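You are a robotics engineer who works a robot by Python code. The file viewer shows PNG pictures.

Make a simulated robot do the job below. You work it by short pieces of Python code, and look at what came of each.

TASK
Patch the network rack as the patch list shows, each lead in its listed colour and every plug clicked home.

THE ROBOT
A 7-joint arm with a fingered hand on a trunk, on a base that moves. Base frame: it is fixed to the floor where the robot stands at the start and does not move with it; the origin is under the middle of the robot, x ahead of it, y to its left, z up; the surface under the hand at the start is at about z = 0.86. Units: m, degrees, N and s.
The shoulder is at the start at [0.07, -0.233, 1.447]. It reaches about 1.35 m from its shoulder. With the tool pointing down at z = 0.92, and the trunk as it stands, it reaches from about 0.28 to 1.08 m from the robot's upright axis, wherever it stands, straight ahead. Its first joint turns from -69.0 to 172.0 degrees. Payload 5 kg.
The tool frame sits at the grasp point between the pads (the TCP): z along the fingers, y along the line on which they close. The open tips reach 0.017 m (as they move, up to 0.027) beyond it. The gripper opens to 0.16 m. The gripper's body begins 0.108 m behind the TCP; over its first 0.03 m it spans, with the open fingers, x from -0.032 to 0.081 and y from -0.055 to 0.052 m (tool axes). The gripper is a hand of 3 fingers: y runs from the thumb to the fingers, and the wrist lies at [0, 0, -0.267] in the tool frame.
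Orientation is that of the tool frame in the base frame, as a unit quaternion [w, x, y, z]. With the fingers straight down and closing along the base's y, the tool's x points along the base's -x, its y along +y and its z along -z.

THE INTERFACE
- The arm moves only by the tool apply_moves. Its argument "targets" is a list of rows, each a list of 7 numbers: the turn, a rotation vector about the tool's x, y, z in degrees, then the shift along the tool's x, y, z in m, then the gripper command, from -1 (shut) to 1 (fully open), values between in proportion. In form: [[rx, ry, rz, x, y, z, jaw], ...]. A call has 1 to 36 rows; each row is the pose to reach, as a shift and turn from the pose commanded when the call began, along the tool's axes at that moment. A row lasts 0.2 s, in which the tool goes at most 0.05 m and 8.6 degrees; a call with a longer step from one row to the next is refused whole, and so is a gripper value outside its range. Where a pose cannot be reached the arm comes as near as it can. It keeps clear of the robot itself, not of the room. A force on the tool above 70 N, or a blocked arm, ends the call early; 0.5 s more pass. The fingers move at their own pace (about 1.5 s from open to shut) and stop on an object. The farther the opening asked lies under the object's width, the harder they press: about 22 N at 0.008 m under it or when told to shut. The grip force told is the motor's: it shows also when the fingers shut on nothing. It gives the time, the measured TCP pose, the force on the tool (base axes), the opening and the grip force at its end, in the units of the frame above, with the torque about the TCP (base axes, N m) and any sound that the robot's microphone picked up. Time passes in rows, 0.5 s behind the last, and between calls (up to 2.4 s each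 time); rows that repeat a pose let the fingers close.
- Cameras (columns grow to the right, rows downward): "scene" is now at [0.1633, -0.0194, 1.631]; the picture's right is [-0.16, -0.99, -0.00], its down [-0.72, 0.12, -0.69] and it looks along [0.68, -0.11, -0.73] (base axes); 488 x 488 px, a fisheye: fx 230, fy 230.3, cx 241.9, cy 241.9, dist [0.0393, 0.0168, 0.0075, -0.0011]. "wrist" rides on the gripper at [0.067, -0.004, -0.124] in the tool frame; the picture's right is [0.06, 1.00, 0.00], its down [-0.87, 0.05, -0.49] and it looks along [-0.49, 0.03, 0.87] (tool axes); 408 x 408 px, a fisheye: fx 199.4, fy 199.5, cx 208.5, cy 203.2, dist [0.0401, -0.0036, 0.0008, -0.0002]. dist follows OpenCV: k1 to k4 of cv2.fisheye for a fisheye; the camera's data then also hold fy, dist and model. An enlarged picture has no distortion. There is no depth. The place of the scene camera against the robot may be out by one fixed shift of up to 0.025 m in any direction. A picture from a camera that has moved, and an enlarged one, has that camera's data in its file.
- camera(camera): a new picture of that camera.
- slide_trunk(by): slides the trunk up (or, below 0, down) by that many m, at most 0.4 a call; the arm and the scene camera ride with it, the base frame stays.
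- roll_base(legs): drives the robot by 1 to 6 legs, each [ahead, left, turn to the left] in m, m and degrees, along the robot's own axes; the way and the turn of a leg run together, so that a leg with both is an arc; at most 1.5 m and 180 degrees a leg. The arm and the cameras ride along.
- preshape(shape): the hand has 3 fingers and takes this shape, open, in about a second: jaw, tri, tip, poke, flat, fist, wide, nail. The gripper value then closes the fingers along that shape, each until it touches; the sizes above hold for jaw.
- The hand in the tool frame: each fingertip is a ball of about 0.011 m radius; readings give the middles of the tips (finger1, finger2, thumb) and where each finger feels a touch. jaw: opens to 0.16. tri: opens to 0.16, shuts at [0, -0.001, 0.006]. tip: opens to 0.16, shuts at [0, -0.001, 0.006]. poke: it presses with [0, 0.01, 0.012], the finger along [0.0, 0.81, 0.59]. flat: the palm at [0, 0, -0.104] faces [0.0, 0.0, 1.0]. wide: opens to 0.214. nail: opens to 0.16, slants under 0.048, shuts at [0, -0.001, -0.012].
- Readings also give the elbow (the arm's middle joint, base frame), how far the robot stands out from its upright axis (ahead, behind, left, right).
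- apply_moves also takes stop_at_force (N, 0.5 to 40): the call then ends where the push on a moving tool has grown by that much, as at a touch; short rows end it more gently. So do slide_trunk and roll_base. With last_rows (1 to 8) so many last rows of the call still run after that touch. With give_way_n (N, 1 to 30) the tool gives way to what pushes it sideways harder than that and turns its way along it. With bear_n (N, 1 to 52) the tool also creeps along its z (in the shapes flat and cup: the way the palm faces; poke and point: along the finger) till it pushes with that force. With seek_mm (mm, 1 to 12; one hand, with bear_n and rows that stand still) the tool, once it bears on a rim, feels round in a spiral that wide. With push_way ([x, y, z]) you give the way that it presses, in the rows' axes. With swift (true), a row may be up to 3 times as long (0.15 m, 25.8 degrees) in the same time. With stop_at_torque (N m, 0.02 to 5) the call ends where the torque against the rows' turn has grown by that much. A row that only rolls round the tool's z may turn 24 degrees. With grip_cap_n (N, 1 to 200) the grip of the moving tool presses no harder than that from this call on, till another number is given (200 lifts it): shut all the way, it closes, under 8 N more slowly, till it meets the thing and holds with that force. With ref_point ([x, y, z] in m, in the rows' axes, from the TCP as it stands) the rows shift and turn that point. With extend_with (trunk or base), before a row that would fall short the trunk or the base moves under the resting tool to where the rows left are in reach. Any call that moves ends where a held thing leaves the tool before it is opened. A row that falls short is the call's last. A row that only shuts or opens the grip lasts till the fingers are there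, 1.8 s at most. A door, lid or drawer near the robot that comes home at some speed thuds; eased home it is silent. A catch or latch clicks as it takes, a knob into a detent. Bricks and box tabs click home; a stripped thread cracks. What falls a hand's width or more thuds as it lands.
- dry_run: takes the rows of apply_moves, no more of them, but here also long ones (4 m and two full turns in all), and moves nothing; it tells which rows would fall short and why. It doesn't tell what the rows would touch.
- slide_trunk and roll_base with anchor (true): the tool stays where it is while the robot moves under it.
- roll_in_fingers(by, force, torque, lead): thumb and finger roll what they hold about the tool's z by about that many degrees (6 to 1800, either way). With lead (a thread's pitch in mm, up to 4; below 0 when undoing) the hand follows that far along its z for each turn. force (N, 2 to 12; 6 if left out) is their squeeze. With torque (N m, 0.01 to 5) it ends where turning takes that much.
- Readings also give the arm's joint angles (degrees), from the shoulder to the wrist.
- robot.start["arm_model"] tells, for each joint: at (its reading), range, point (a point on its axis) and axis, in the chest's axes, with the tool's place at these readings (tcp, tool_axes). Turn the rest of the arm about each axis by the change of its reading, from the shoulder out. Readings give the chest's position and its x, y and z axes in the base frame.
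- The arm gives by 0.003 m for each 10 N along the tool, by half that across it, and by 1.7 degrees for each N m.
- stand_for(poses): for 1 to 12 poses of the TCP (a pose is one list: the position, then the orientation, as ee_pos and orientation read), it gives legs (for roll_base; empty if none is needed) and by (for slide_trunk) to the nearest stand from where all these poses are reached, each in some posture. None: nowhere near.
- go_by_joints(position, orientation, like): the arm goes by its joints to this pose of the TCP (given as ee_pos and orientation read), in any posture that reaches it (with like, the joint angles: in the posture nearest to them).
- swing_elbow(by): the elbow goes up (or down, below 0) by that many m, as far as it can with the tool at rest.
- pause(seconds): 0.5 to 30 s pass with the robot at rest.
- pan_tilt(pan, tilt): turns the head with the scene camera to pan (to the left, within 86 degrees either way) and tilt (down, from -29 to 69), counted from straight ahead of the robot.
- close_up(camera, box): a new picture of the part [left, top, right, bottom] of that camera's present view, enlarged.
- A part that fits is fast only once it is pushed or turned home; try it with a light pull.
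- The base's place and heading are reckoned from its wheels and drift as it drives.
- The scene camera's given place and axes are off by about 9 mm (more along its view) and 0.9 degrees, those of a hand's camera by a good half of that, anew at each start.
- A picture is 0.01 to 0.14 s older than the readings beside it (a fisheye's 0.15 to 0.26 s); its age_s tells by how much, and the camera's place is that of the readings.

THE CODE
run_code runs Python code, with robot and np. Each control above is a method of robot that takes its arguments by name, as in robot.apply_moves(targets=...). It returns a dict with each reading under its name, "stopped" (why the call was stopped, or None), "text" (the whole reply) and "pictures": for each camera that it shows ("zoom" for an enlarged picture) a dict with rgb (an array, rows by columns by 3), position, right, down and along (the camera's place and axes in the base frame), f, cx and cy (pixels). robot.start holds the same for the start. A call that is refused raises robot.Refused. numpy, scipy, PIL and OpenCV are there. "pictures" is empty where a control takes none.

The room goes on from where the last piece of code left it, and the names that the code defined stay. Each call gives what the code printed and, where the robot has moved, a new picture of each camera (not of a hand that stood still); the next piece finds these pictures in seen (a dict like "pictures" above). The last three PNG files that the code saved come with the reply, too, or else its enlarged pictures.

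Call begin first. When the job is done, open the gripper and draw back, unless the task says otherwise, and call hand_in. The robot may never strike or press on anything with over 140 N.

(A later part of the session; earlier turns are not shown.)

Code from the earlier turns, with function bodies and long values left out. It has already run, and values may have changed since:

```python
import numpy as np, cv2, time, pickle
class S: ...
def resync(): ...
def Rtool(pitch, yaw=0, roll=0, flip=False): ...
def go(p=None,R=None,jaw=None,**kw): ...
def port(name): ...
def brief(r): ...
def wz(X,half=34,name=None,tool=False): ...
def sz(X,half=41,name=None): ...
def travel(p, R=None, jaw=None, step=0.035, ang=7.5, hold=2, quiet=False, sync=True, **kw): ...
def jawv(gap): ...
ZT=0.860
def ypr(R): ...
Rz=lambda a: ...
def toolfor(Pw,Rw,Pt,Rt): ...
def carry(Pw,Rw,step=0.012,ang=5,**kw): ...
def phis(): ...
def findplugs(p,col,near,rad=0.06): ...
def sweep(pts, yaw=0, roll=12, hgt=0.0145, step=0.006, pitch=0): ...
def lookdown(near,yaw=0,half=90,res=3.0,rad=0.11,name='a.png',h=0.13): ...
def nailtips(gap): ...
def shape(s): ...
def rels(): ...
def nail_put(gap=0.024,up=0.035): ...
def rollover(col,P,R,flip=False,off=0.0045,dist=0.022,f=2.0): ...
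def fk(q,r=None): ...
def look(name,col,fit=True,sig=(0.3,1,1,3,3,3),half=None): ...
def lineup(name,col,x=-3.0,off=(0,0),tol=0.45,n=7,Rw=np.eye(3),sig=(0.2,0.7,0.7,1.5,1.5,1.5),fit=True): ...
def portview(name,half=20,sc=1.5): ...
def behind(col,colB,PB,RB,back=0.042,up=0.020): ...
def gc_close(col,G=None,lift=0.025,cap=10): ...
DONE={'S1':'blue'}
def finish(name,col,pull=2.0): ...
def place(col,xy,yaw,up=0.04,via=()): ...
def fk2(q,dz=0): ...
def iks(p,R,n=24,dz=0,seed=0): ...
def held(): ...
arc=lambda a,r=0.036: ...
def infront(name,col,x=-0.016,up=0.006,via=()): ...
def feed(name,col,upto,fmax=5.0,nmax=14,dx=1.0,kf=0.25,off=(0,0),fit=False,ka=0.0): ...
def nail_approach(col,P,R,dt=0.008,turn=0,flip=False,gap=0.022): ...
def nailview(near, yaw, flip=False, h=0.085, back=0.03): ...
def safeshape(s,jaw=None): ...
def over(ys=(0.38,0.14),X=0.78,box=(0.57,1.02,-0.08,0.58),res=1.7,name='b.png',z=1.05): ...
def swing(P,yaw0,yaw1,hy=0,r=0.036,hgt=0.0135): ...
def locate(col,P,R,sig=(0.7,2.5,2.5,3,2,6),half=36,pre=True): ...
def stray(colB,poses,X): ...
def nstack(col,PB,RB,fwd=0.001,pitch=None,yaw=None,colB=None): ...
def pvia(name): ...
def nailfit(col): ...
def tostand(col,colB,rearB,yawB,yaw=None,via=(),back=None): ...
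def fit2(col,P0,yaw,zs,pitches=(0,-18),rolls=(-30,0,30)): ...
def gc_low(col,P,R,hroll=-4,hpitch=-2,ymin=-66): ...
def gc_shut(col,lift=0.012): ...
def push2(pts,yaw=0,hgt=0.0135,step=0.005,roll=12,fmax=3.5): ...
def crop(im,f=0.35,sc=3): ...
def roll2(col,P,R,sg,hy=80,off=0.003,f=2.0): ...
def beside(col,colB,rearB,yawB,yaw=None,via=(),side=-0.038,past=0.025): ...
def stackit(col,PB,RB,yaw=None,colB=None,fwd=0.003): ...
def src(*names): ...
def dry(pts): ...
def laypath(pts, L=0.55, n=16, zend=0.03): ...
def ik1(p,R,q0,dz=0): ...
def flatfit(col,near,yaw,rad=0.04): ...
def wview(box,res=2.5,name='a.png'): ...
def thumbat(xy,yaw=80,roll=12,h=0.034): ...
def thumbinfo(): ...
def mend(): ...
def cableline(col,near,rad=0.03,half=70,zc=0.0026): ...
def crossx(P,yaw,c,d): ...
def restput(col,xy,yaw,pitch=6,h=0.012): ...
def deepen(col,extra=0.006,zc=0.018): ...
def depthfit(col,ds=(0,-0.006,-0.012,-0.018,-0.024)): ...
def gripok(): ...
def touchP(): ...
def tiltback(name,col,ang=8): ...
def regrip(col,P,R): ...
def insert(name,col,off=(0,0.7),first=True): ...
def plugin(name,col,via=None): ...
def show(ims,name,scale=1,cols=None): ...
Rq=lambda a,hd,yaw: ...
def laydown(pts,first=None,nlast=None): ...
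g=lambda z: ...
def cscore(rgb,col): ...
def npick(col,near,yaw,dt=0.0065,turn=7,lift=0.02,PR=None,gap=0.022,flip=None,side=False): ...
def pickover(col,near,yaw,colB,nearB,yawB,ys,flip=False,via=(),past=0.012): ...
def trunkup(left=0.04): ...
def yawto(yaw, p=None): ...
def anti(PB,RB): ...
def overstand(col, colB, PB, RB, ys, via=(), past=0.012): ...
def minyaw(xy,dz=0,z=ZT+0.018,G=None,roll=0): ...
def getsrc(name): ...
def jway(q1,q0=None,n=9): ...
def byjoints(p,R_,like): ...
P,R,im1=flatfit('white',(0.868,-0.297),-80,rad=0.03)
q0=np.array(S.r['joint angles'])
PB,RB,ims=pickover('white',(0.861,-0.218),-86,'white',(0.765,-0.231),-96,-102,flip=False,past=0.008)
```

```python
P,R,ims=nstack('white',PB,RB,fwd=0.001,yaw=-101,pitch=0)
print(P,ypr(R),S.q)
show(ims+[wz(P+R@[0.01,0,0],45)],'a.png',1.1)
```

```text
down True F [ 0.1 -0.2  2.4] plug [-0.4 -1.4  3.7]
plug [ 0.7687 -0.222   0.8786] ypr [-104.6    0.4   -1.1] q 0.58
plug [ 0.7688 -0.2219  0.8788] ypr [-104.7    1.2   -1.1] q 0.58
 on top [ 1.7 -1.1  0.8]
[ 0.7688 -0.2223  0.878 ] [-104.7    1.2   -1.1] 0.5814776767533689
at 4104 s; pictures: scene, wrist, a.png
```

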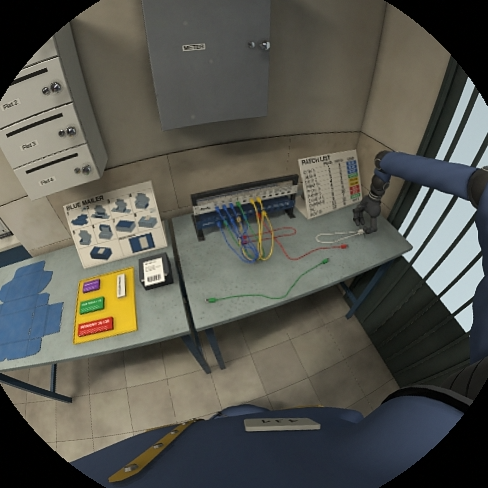

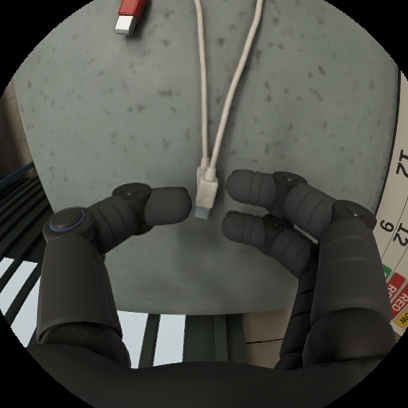

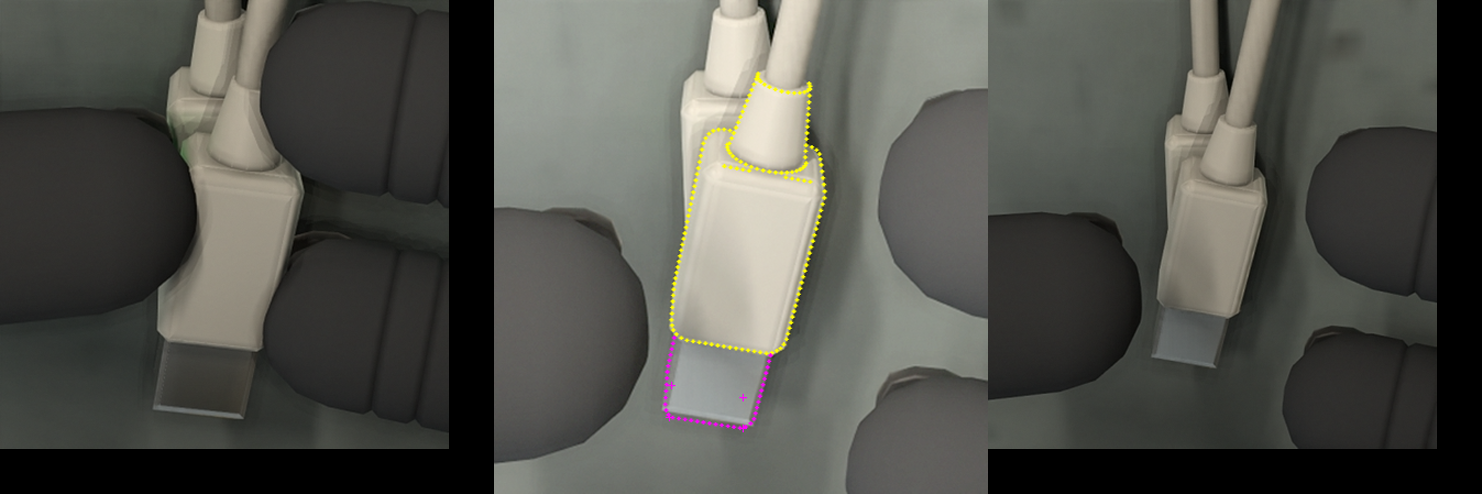

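```python
ims=regrip('white',P,R); print(S.r['joint angles'],S.elbow)
show(ims,'a.png',1)
```

```text
plug [ 0.7689 -0.2219  0.878 ] ypr [-105.4   -1.    -0.1] q 0.52
 hover shift [ 0.   0.1 -0.2]
 tips [[-6.6, 16.6, 2.9], [5.1, -24.2, 0.3]] mend [-1.   1.6 -1.2] F [-0.1  0.4 -0.3] [] q 0.51
plug W [ 0.7681 -0.2228  0.879 ] ypr [-104.7   -0.7    0.1] q 0.51 n 157 
 tips in plug [[-8.9, 18.3, 1.8], [9.7, 12.7, 23.3], [2.5, -22.6, -0.2]]
 F [-0.1 -0.   0.2] []
[75.2, 49.2, -106.5, 77.3, -80.5, -56.5, 138.8] [ 0.4138 -0.0866  1.3456]
at 4121 s; pictures: scene, wrist, a.png
```

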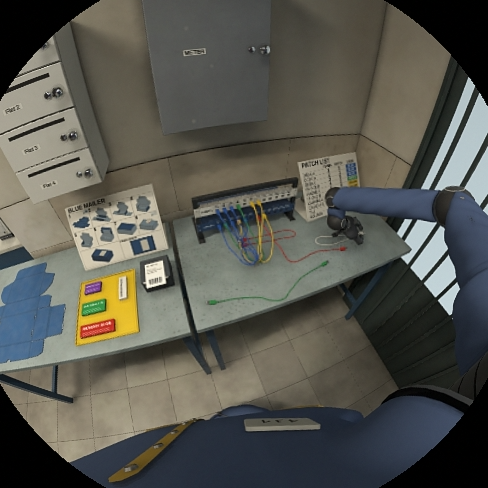

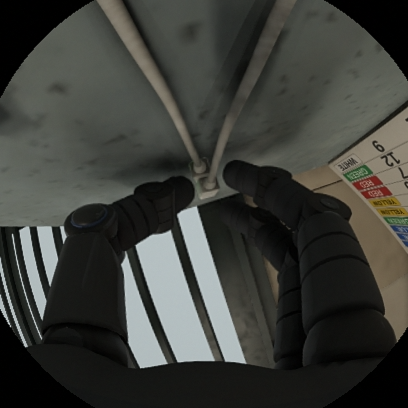

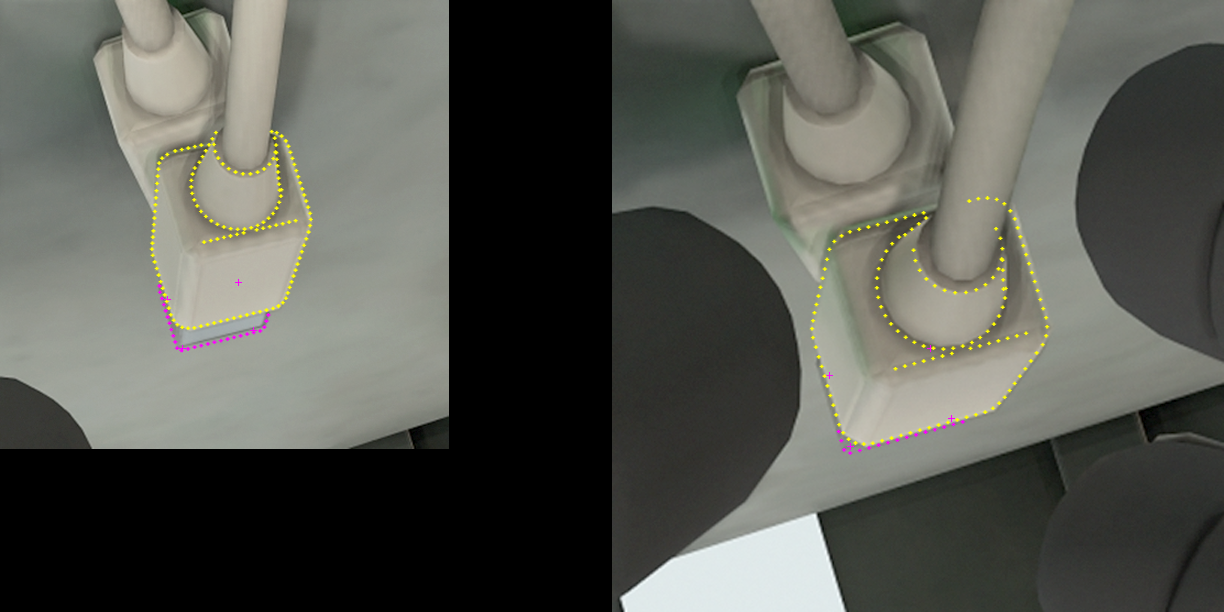

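```python
ims=gc_close('white')[1:]
print(gripok())
if gripok():
    infront('S9','white',via=[(0.79,-0.19,0.97,-90),(0.83,-0.08,1.08,-60),(0.87,0.04,1.09,-30),(0.875,0.11,1.04,-10),(0.90,0.15,0.97,0)])
    ims.append(S.im)
ims.append(sz([0.82,0.05,ZT],50))
show(ims,'a.png',0.9); print(S.r['joint angles'])
```

```text
before [[-6.5, 18.7, 1.6], [12.0, 12.8, 23.1], [4.5, -22.3, -0.4]]
 shut p=[ 0.7636 -0.2211  0.8884] F=[-0.3 -0.2  0.2] M=[-0.01  0.01 -0.01] gap=0.0019 g=10.4 elbY=-0.08 stop=None [[-5.8, -6.2, 0.5], [5.8, -3.5, 12.0], [2.8, 8.4, 4.3]]
plug W [ 0.77   -0.2231  0.8795] ypr [-102.8   -2.9   -6.1] q 0.48 n 73 
 tips in plug [[-5.4, 11.7, -0.0], [12.9, -5.5, 18.9], [2.9, -16.8, 1.0]]
 lifted p=[ 0.7656 -0.2189  0.9144] F=[-0.4  0.1 -0. ] M=[ 0.   -0.01 -0.01] gap=0.0021 g=10.1 elbY=-0.09 stop=None [[-4.3, -6.5, 0.8], [6.2, -4.5, 11.8], [3.2, 8.7, 3.8]]
plug W [ 0.772  -0.2214  0.9054] ypr [-103.5   -3.   -11. ] q 0.62 n 67 
 tips in plug [[-5.9, 11.5, 1.0], [12.6, -7.0, 18.4], [2.8, -16.9, -0.4]]
True
 front [-14.1  -1.6  -0.8] [0.9 0.7 0.8] p=[0.9489 0.1599 0.9359] F=[ 0.1 -0.1 -0.4] M=[ 0.01 -0.03 -0.01] gap=0.0017 g=9.7 elbY=-0.12 stop=None [[-3.7, -6.4, 1.0], [5.5, -4.2, 10.1], [4.2, 8.9, 3.3]] q 0.63
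[85.3, 55.8, -121.7, 94.6, 1.6, -4.0, 33.7]
at 4144 s; pictures: scene, wrist, a.png
```

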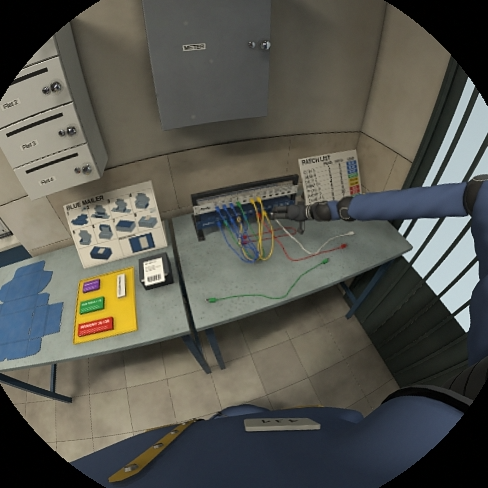

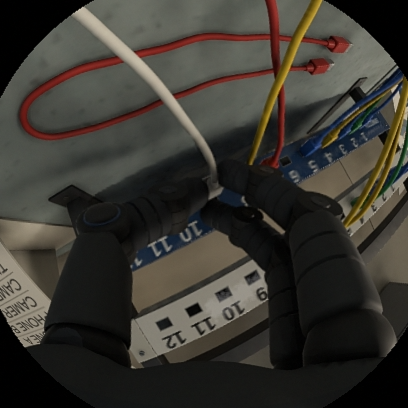

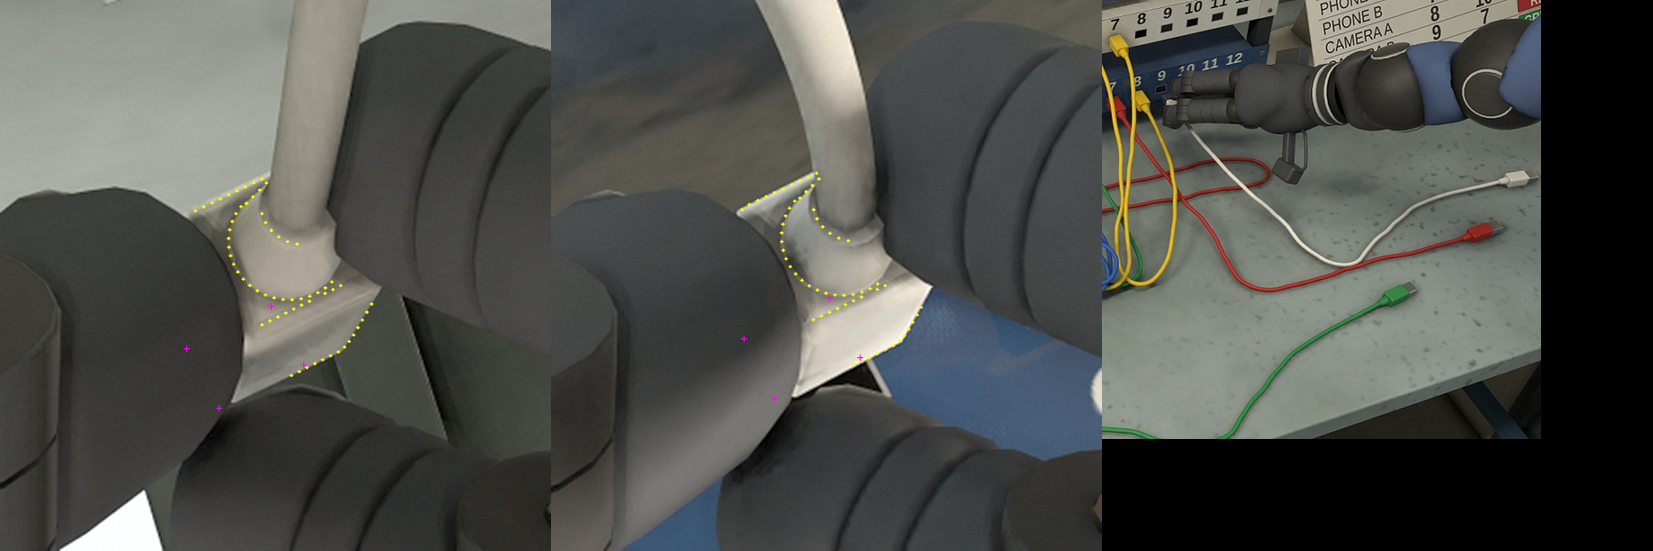

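```python
res,ims=insert('S9','white'); print(res)
if res=='done': travel([0.87,port('S9')[1]-0.04,1.05],Rtool(10),jaw=jawv(0.06),quiet=True)
show(ims,'a.png',0.7,4); print(DONE)
```

```text
line [-14.1  -1.5  -0.8] [1.1 0.6 0.8] F [ 0.1 -0.1 -0.4] reg 11 q 0.64
  line [-7.   1.   0.5] [ 0.   0.2 -0.1] F [-0.  -0.2 -0.1] reg 18 q 0.61
  line [-4.8 -0.1  1.7]
  line [-5.2  0.6  1. ] [-0.1  0.7 -0.8] F [-0.   0.  -0.1] reg 16 q 0.66
  line [-2.9  1.5 -0.3] [ 0.8  2.  -1.2] F [ 0.   0.1 -0.5] reg 15 q 0.64
  line [-3.3  1.1  0.1] [ 0.9  0.4 -0.7] F [-0.1  0.2 -0.2] reg 18 q 0.64
  line [-3.5  0.8  0.2] [ 0.9  0.3 -0.7] F [ 0.3  0.3 -0.1] reg 18 q 0.65
  line [-3.7 -0.3  0.3]
  feed mm/N -3.1/0.4 -2.3/0.4 -1.0/-0.4 -0.3/-0.6 0.5/0.9 0.9/2.2 1.2/3.4 2.2/4.0 2.7/5.5 -> force nose [2.7 0.8 0.6] [ 1.6 -0.3 -1.8] F [-5.5 -0.6  0. ] []
  feed mm/N 4.1/4.1 4.5/4.6 5.1/5.7 -> deep nose [5.1 0.7 0.6] [ 1.6 -0.4 -1.8] F [-5.7 -0.1 -0.7] []
  feed mm/N 5.6/7.8 6.1/8.7 7.2/11.3 9.2/10.2 10.8/9.6 -> snap nose [10.8  0.5  0.8] [ 1.1 -0.9 -2.3] F [-9.6 -0.3  0.4] ['heard: snap']
 pull 3.4 N nose [10.   1.1  0.7] after 5 steps []
plug [0.9747 0.171  0.9297] ypr [-0.4  1.4 -0.1] q 0.69
 seated rear [-25.3   0.3   1.2] [-0.1 -0.1 -0.2]
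done
{'S1': 'blue', 'S2': 'green', 'S3': 'blue', 'S4': 'yellow', 'S5': 'blue', 'P1': 'blue', 'P2': 'blue', 'P3': 'blue', 'P4': 'green', 'S7': 'red', 'S8': 'yellow', 'P6': 'yellow', 'P7': 'yellow', 'S9': 'white'}
at 4171 s; pictures: scene, wrist, a.png
```

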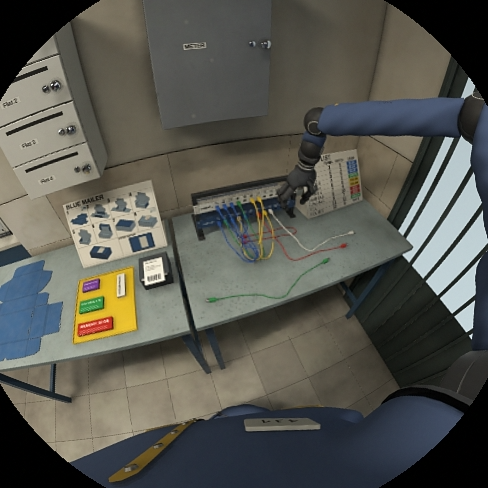

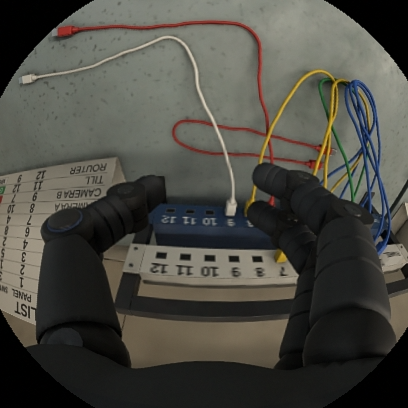

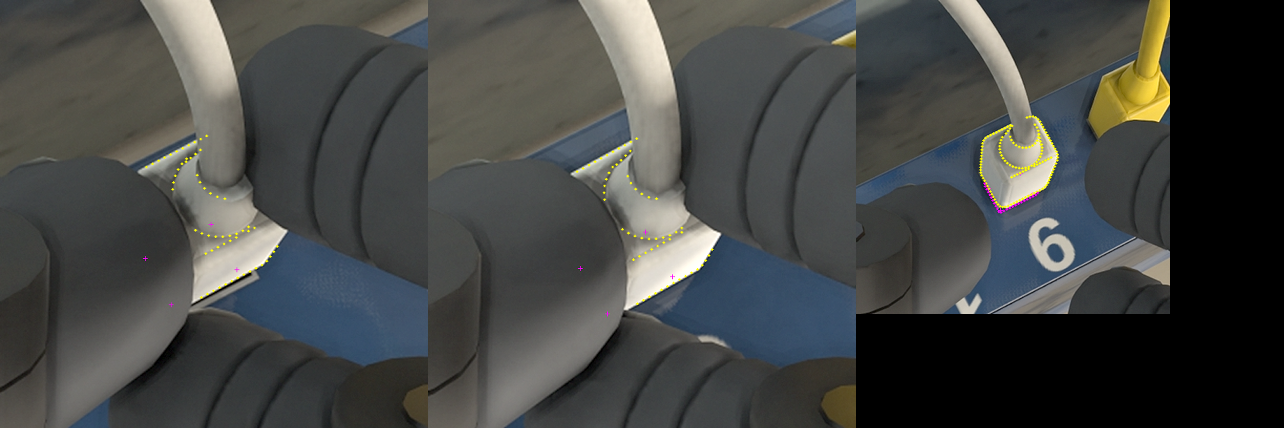

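```python
r=over(ys=(0.2,0.02,-0.16),X=0.78,box=(0.60,1.02,-0.36,0.40),res=1.6,z=1.12)
```

```text
at 4176 s; pictures: scene, wrist, b.png
```

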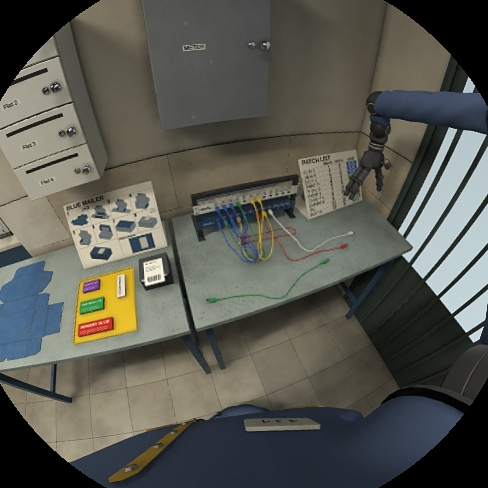

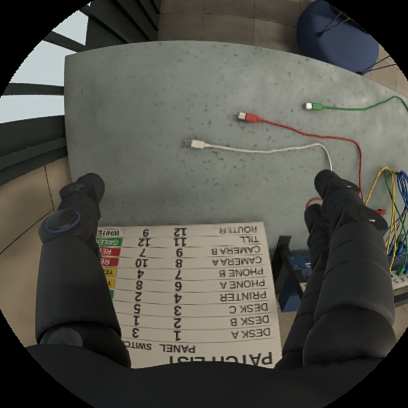

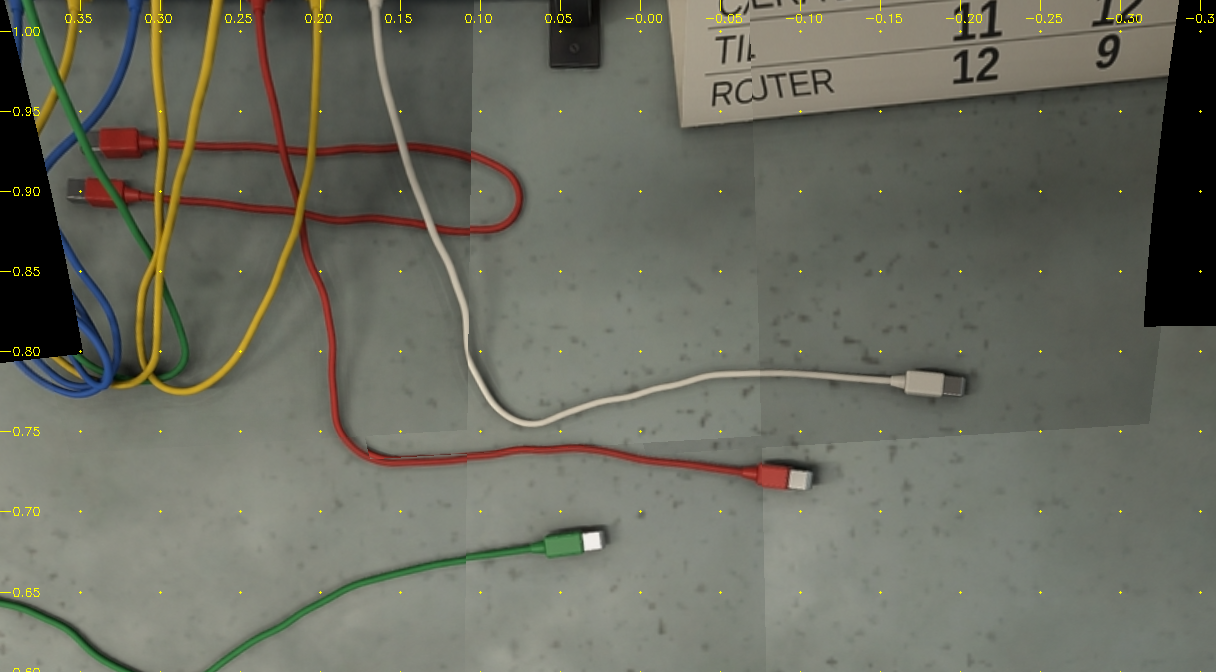

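```python
push2([(0.900,0.098),(0.898,0.0),(0.895,-0.10),(0.865,-0.17),(0.85,-0.225)],yaw=80,hgt=0.0128)
r=over(ys=(0.1,-0.12),X=0.80,box=(0.66,1.02,-0.32,0.30),res=2.0,z=1.10)
```

```text
push [ 0.2 -0.7  0.4] [ 0.8521 -0.2241  0.8733] [0.5 0.7 0.6] None
at 4208 s; pictures: scene, wrist, b.png
```

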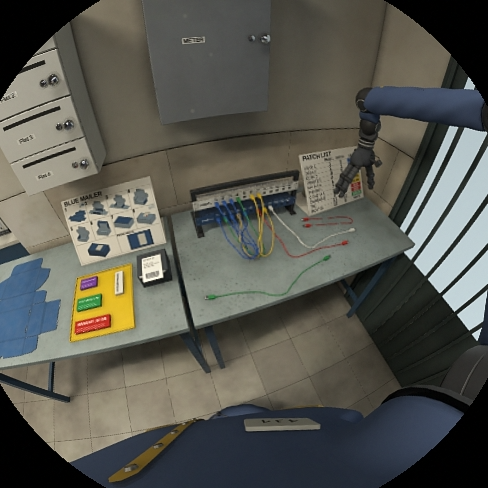

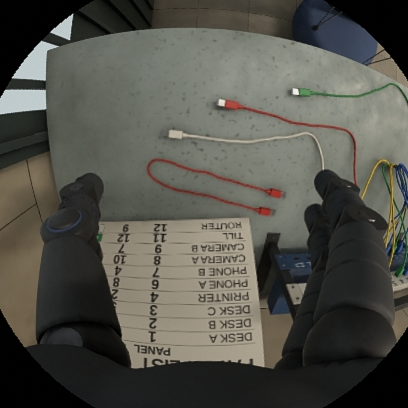

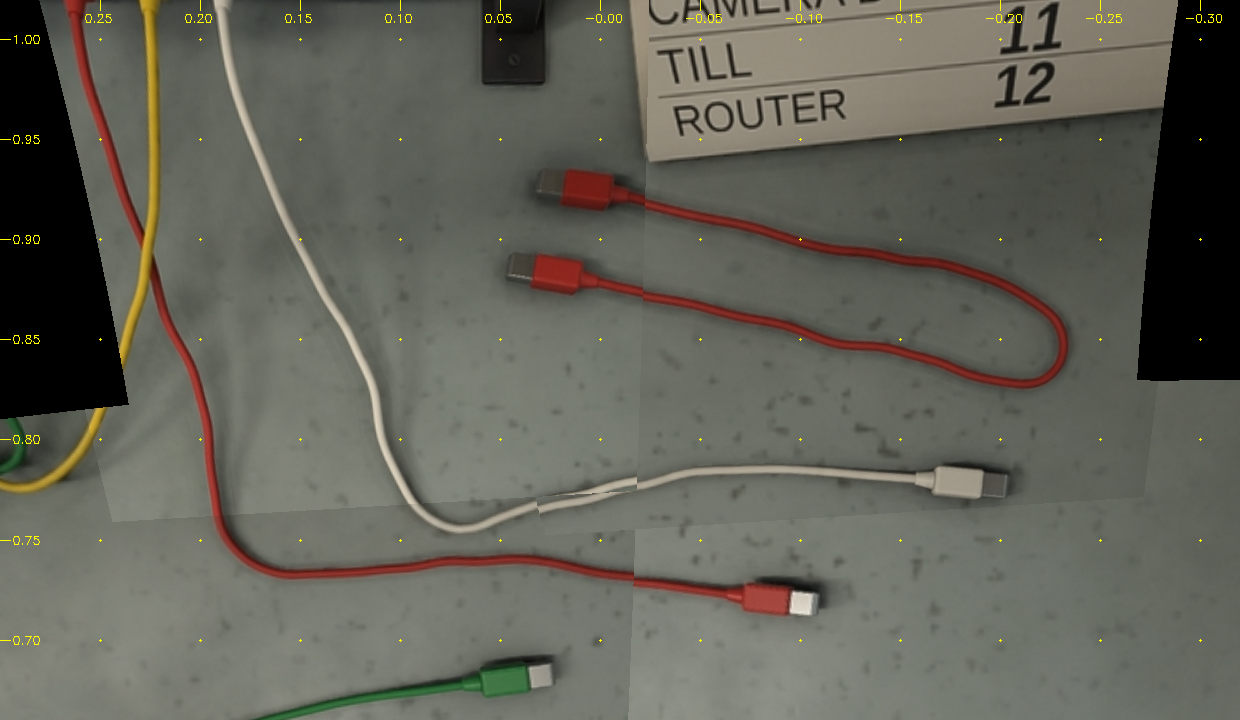

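```python
push2([(0.893,-0.035),(0.898,-0.01),(0.901,0.019),(0.858,0.023)],yaw=80,hgt=0.0128)
r=over(ys=(0.02,),X=0.82,box=(0.72,1.0,-0.2,0.18),res=2.4,z=1.08)
```

```text
push [0.3 0.5 0. ] [0.8582 0.0225 0.8747] [-0.  -0.2  0. ] None
at 4226 s; pictures: scene, wrist, b.png
```

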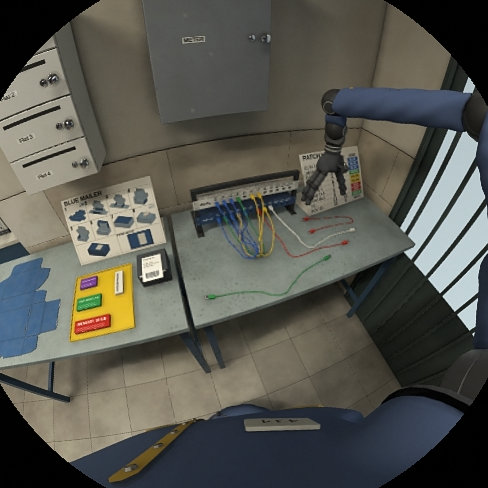

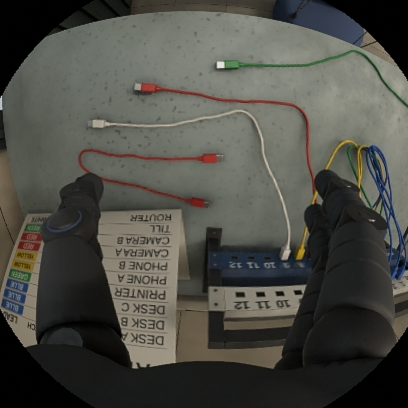

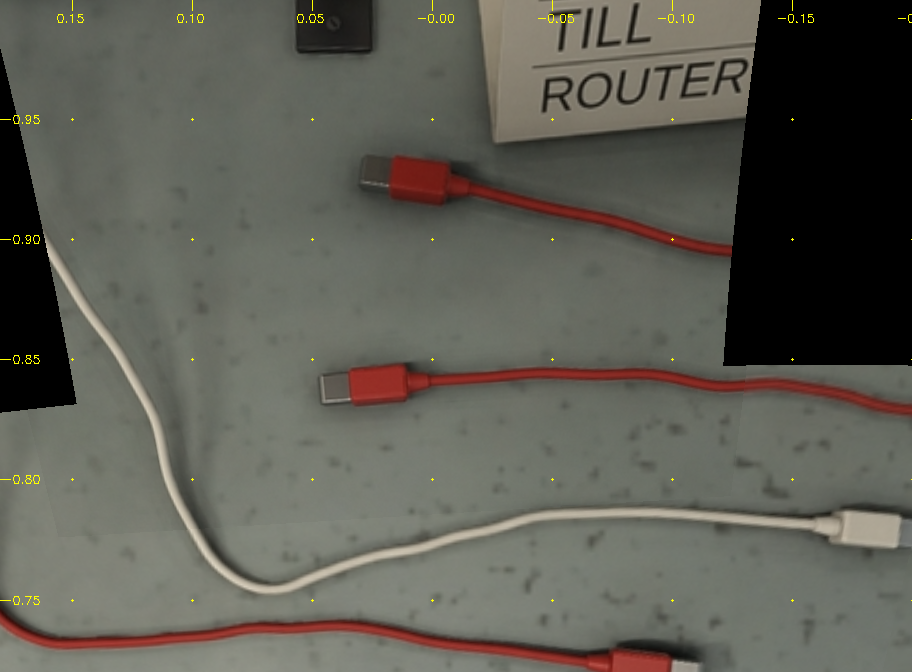

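```python
trunkup(0.05)
ims=npick('red',(0.84,0.022),94,flip=False)
lp=laypath([(0.815,-0.27),(0.818,-0.17),(0.822,-0.07),(0.85,-0.02),(0.878,-0.07),(0.86,-0.17),(0.835,-0.26)],n=14,zend=0.05)
q=np.array(S.r['joint angles'])
for v in [(0.84,-0.03,1.10,90),(0.83,-0.12,1.25,88),(0.82,-0.15,1.40,88)]+lp:
    p_,R_=toolfor(np.array(v[:3]),Rz(v[3]),S.Pt,S.Rt); q,e_,el=ik1(p_,R_,q); print(np.round(v,3),np.round(q),round(e_,1),np.round(el,2))
show(ims[-1:],'a.png')
```

```text
plug [0.8398 0.011  0.866 ] ypr [95.4  0.6  0.9] q [0.65 0.59]
plug [0.8423 0.0108 0.8674] ypr [95.5  4.   1.6] q 0.65
 down True F [ 0.3 -0.3  3.3] [11.  11.  12.6]
 lifted p=[0.842  0.0179 0.8755] F=[-0.2  0.   0. ] M=[ 0.02 -0.    0.01] gap=0.0080 g=9.7 elbY=-0.05 stop=None [[-0.9, -7.8, 3.9], [1.4, -8.9, 0.2], [-1.7, 10.0, 2.2]]
plug W [0.8426 0.0112 0.885 ] ypr [95.6  3.6  1.5] q 0.60 n 120 
 tips in plug [[-10.4, 10.2, 2.0], [20.0, 15.5, 3.1], [8.4, -16.7, 5.7]]
course 0.519 m
[ 0.84 -0.03  1.1  90.  ] [ 103.   49. -121.   79.  -69.   15.  -77.] 0.0 [ 0.42 -0.09  1.57]
[ 0.83 -0.12  1.25 88.  ] [ 114.   50. -122.   70.  -80.   21.  -87.] 0.0 [ 0.39 -0.1   1.64]
[ 0.82 -0.15  1.4  88.  ] [ 129.   44. -139.   64.  -83.   36.  -94.] 0.0 [ 0.39 -0.05  1.75]
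[ 0.816 -0.141  1.34  93.467] [ 127.   46. -139.   69.  -78.   33.  -94.] 0.0 [ 0.38 -0.07  1.72]
[ 0.811 -0.106  1.304 84.887] [ 125.   49. -136.   76.  -76.   28.  -80.] 0.0 [ 0.37 -0.08  1.7 ]
[ 0.815 -0.072  1.268 75.838] [ 122.   49. -133.   81.  -74.   25.  -65.] 0.0 [ 0.37 -0.09  1.69]
[ 0.827 -0.038  1.232 65.334] [ 119.   49. -130.   83.  -71.   21.  -51.] 0.0 [ 0.39 -0.09  1.67]
[  0.843  -0.007   1.196 -39.133] [ 110.   47. -120.   82.  -77.   12.   55.] 0.0 [ 0.43 -0.08  1.62]
[  0.877   0.013   1.16  -71.119] [ 104.   43. -116.   75.  -78.   11.   86.] 0.0 [ 0.47 -0.05  1.59]
[  0.889  -0.083   1.124 -85.149] [ 100.   42. -118.   61.  -77.   13.   87.] 0.0 [ 0.48 -0.05  1.56]
[   0.888   -0.12     1.087 -101.718] [  96.   41. -117.   54.  -77.   14.   98.] 0.0 [ 0.49 -0.05  1.53]
[   0.877   -0.155    1.051 -113.175] [  93.   42. -116.   49.  -76.   14.  105.] 0.0 [ 0.49 -0.05  1.51]
[   0.857   -0.186    1.015 -114.697] [  90.   43. -116.   47.  -73.   15.  104.] 0.0 [ 0.48 -0.06  1.49]
[   0.838   -0.216    0.981 -106.401] [  88.   44. -119.   45.  -69.   17.   95.] 0.0 [ 0.47 -0.06  1.47]
[   0.835   -0.226    0.949 -102.264] [  86.   43. -120.   42.  -66.   18.   90.] 0.0 [ 0.48 -0.05  1.45]
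[  0.834  -0.234   0.919 -98.767] [  83.   41. -122.   38.  -64.   21.   86.] 0.0 [ 0.49 -0.04  1.43]
[  0.834  -0.243   0.91  -95.117] [  82.   40. -123.   35.  -62.   23.   82.] 0.0 [ 0.49 -0.03  1.42]
[  0.835  -0.26    0.91  -88.02 ] [  82.   38. -127.   32.  -61.   27.   75.] 0.0 [ 0.5  -0.03  1.42]
at 4246 s; pictures: scene, wrist, a.png
```

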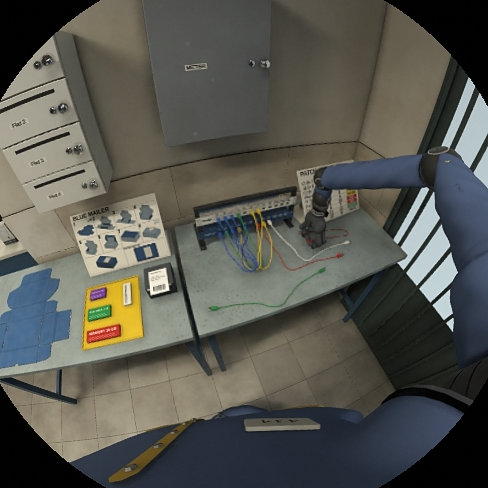

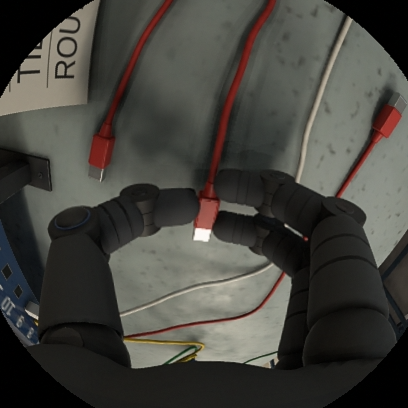

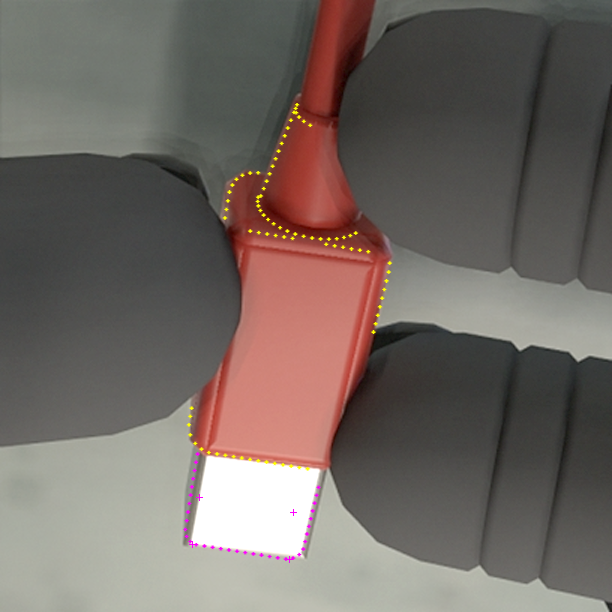

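```python
for v in [(0.84,-0.02,1.02,92),(0.83,-0.07,1.17,90),(0.82,-0.13,1.30,88),(0.815,-0.16,1.40,88)]:
    carry(np.array(v[:3]),Rz(v[3]),step=0.012,hold=0)
go(hold=4,quiet=True); print(held(),brief(S.r))
z=sz([0.83,-0.2,ZT+0.15],60)
show([z],'a.png',1.6)
```

```text
True p=[ 0.8164 -0.1537  1.3899] F=[-0.1  0.3 -0.3] M=[ 0.01  0.01 -0.05] gap=0.0073 g=10.1 elbY=-0.05 stop=None
at 4268 s; pictures: scene, wrist, a.png
```

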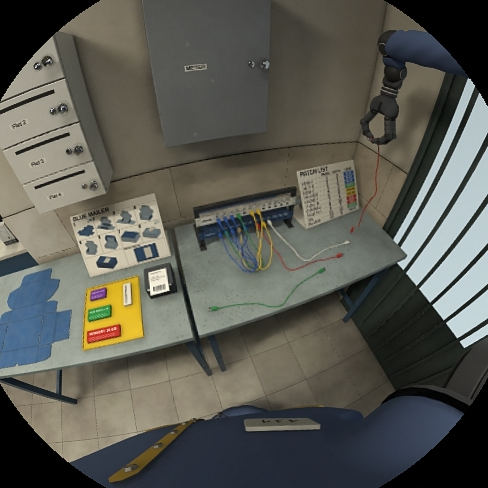

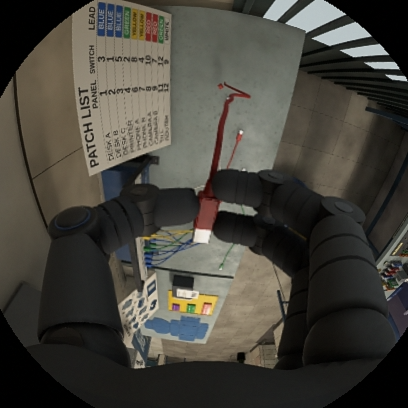

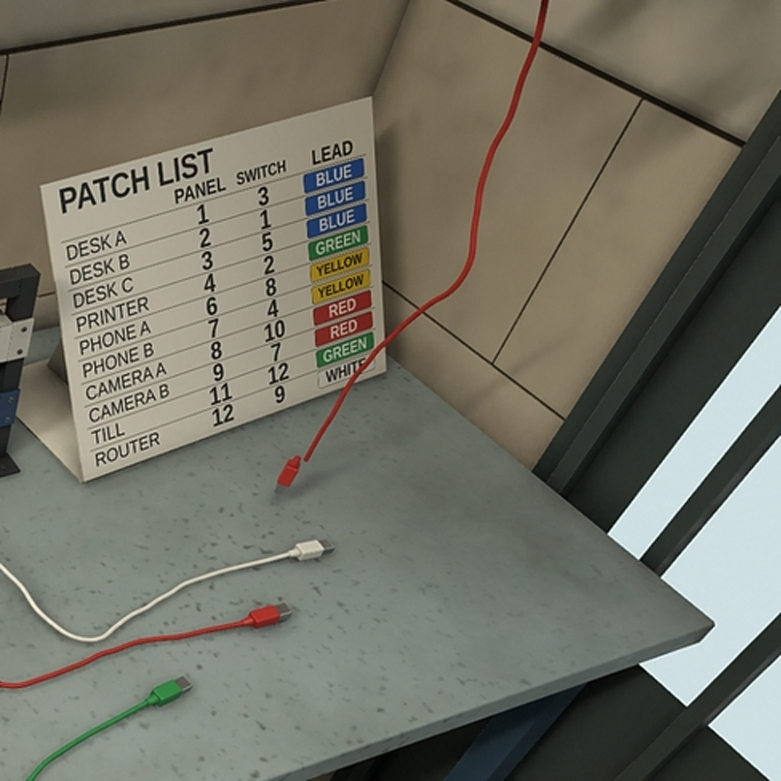

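```python
carry(np.array([0.79,-0.265,1.40]),Rz(88),step=0.01,hold=4)
for v in [(0.795,-0.225,1.375,88),(0.80,-0.17,1.34,88),(0.805,-0.11,1.30,85),(0.815,-0.06,1.26,76),(0.827,-0.02,1.225,55)]:
    carry(np.array(v[:3]),Rz(v[3]),step=0.01,hold=0)
go(hold=2,quiet=True); print(held(),brief(S.r))
z=sz([0.83,-0.15,ZT+0.08],55)
show([z],'a.png',1.6)
```

```text
True p=[ 0.8313 -0.0158  1.2159] F=[ 0.4 -0.1 -0.3] M=[ 0.03 -0.04  0.01] gap=0.0073 g=10.0 elbY=-0.08 stop=None
at 4290 s; pictures: scene, wrist, a.png
```

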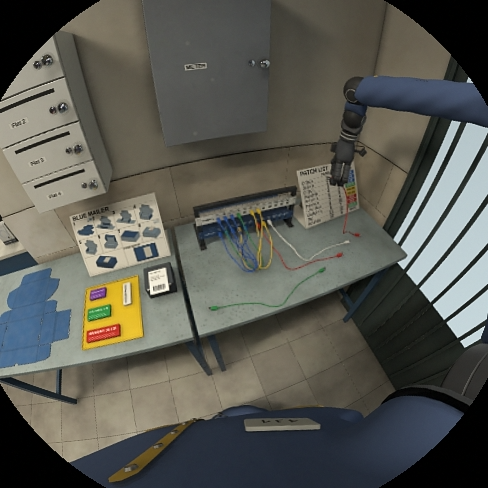

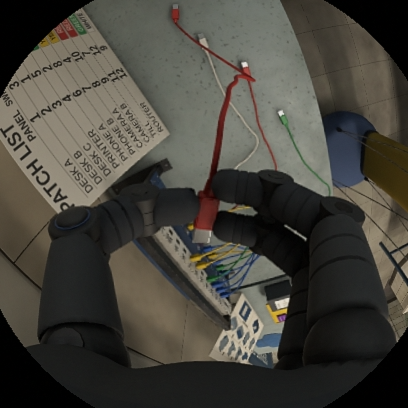

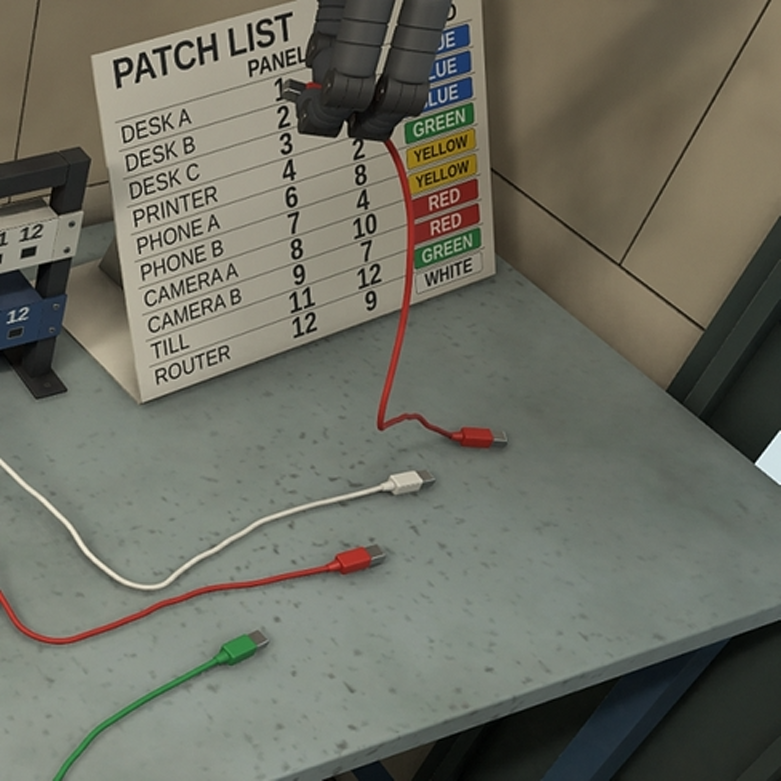

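```python
for v in [(0.84,0.02,1.19,20),(0.86,0.03,1.15,-20),(0.868,-0.02,1.11,-55),(0.868,-0.08,1.07,-80),(0.86,-0.14,1.02,-98),(0.845,-0.19,0.975,-103)]:
    carry(np.array(v[:3]),Rz(v[3]),step=0.01,hold=0)
go(hold=2,quiet=True); print(held(),brief(S.r))
z=sz([0.83,-0.15,ZT+0.03],50)
show([z],'a.png',1.6)
```

```text
True p=[ 0.8448 -0.1965  0.9663] F=[-0.2 -0.2 -0.1] M=[0.   0.   0.01] gap=0.0072 g=9.8 elbY=-0.06 stop=None
at 4305 s; pictures: scene, wrist, a.png
```

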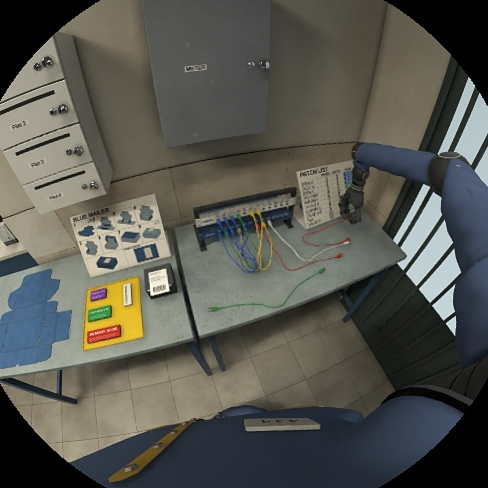

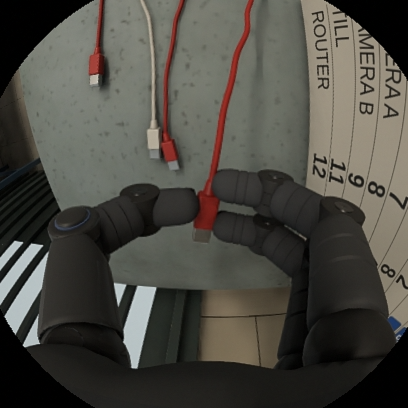

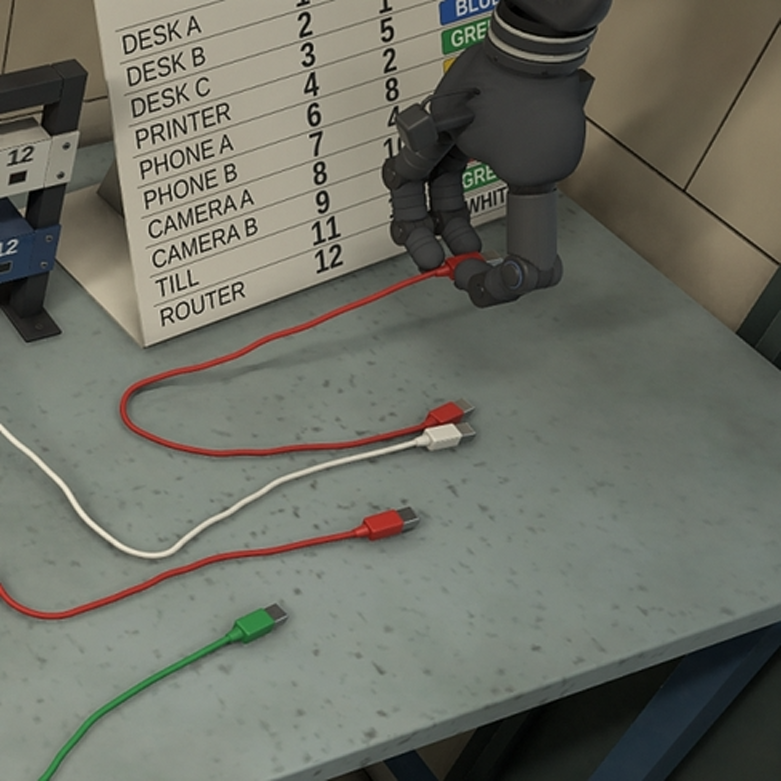

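```python
carry(np.array([0.84,-0.245,0.905]),Rz(-98),step=0.008,hold=0)
carry(np.array([0.825,-0.30,0.90]),Rz(-98),step=0.008,hold=2)
print(held(),brief(S.r),S.r['joint angles'])
z=sz([0.83,-0.15,ZT+0.0],45)
show([z],'a.png',1.6)
```

```text
True p=[ 0.8254 -0.3086  0.8924] F=[ 0.1 -0.  -0.1] M=[-0.02  0.01 -0.02] gap=0.0073 g=10.2 elbY=0.02 stop=None [77.0, 33.3, -129.7, 15.0, -62.3, 36.3, 77.0]
at 4311 s; pictures: scene, wrist, a.png
```

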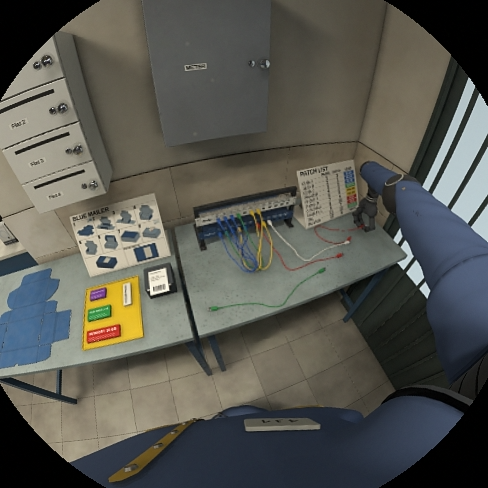

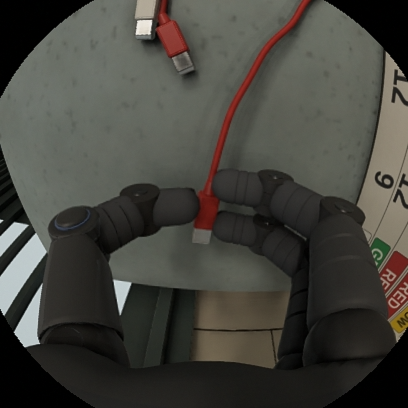

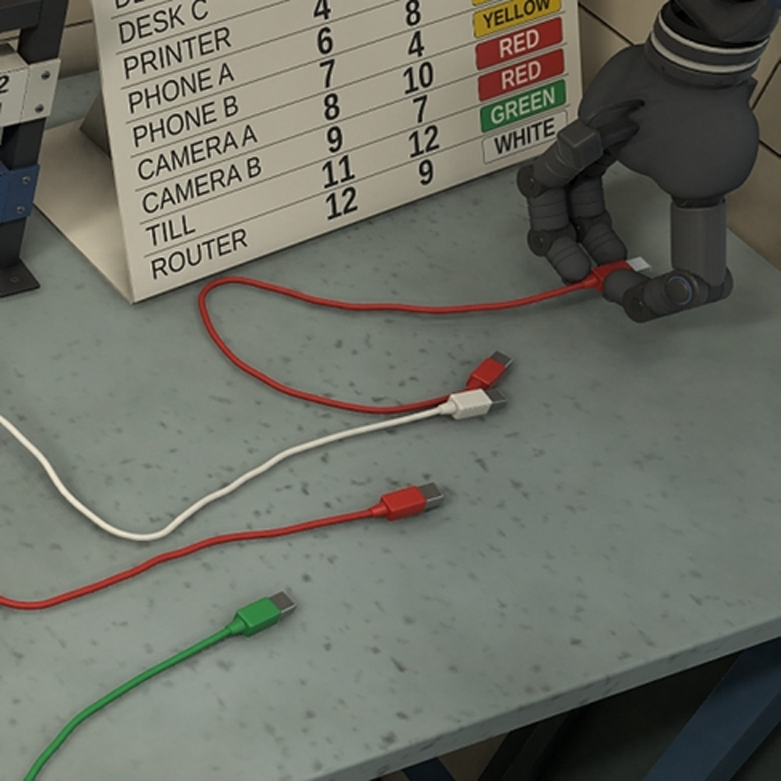

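```python
for v in [(0.84,-0.22,0.96,-95),(0.85,-0.12,1.08,-70),(0.845,-0.10,1.20,-20),(0.83,-0.12,1.31,40),(0.82,-0.16,1.41,80)]:
    carry(np.array(v[:3]),Rz(v[3]),step=0.012,hold=0)
carry(np.array([0.795,-0.28,1.405]),Rz(85),step=0.01,hold=5)
z0=sz([0.83,-0.25,ZT+0.08],50)
for v in [(0.797,-0.25,1.375,85),(0.80,-0.205,1.34,85),(0.805,-0.155,1.30,82),(0.812,-0.11,1.26,70),(0.82,-0.08,1.22,45),(0.83,-0.07,1.18,10)]:
    carry(np.array(v[:3]),Rz(v[3]),step=0.01,hold=0)
go(hold=2,quiet=True); print(held(),brief(S.r))
z=sz([0.83,-0.18,ZT+0.05],50)
show([z0,z],'a.png',1.5)
```

```text
p=[ 0.8017 -0.2531  1.3945] F=[-0.1 -0.2 -1. ] M=[-0.02 -0.01 -0.03] gap=0.0072 g=10.4 elbY=-0.05 stop=None ['touch: [[0.0134, 0.0039, -0.0043], [-0.0136, 0.0061, -0.0131], [-0.0037, -0.0064, -0.0096]]', 'out of reach, approached as far as the arm can: row 4 (row 4: joint 3, 5 at its end (1 is at the shoulder); short by 0.011 m and 1.0 degrees)']
Traceback (most recent call last):
  File "code328", line 3, in <module>
    carry(np.array([0.795,-0.28,1.405]),Rz(85),step=0.01,hold=5)
    ~~~~~^^^^^^^^^^^^^^^^^^^^^^^^^^^^^^^^^^^^^^^^^^^^^^^^^^^^^^^
Halt: fell short
at 4335 s; pictures: scene, wrist
```

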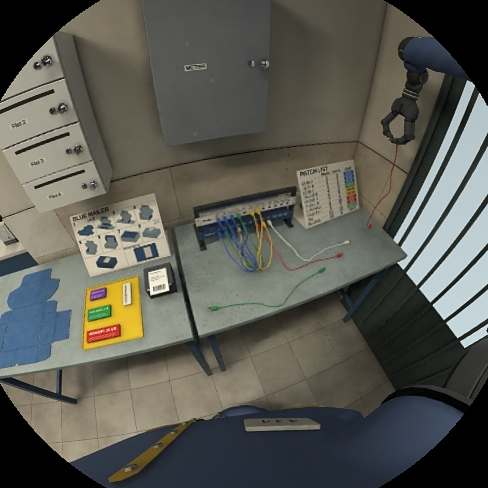

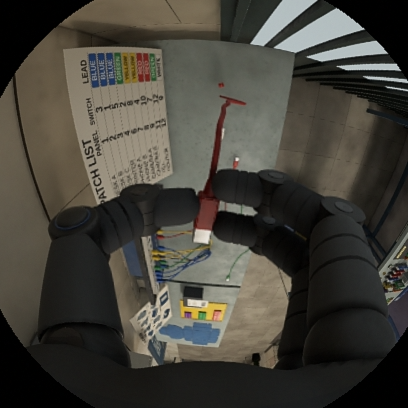

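```python
resync()
carry(np.array([0.785,-0.268,1.40]),Rz(85),step=0.008,hold=5)
z0=sz([0.83,-0.25,ZT+0.08],50)
for v in [(0.79,-0.25,1.372,85),(0.797,-0.205,1.335,85),(0.805,-0.155,1.295,82),(0.812,-0.11,1.255,70),(0.82,-0.085,1.215,45),(0.83,-0.075,1.175,10)]:
    carry(np.array(v[:3]),Rz(v[3]),step=0.01,hold=0)
go(hold=2,quiet=True); print(held(),brief(S.r))
z=sz([0.83,-0.18,ZT+0.05],50)
show([z0,z],'a.png',1.5)
```

```text
True p=[ 0.8364 -0.0752  1.1661] F=[ 0.1  0.2 -0.3] M=[-0.03 -0.01  0.03] gap=0.0072 g=10.4 elbY=-0.10 stop=None
at 4355 s; pictures: scene, wrist, a.png
```

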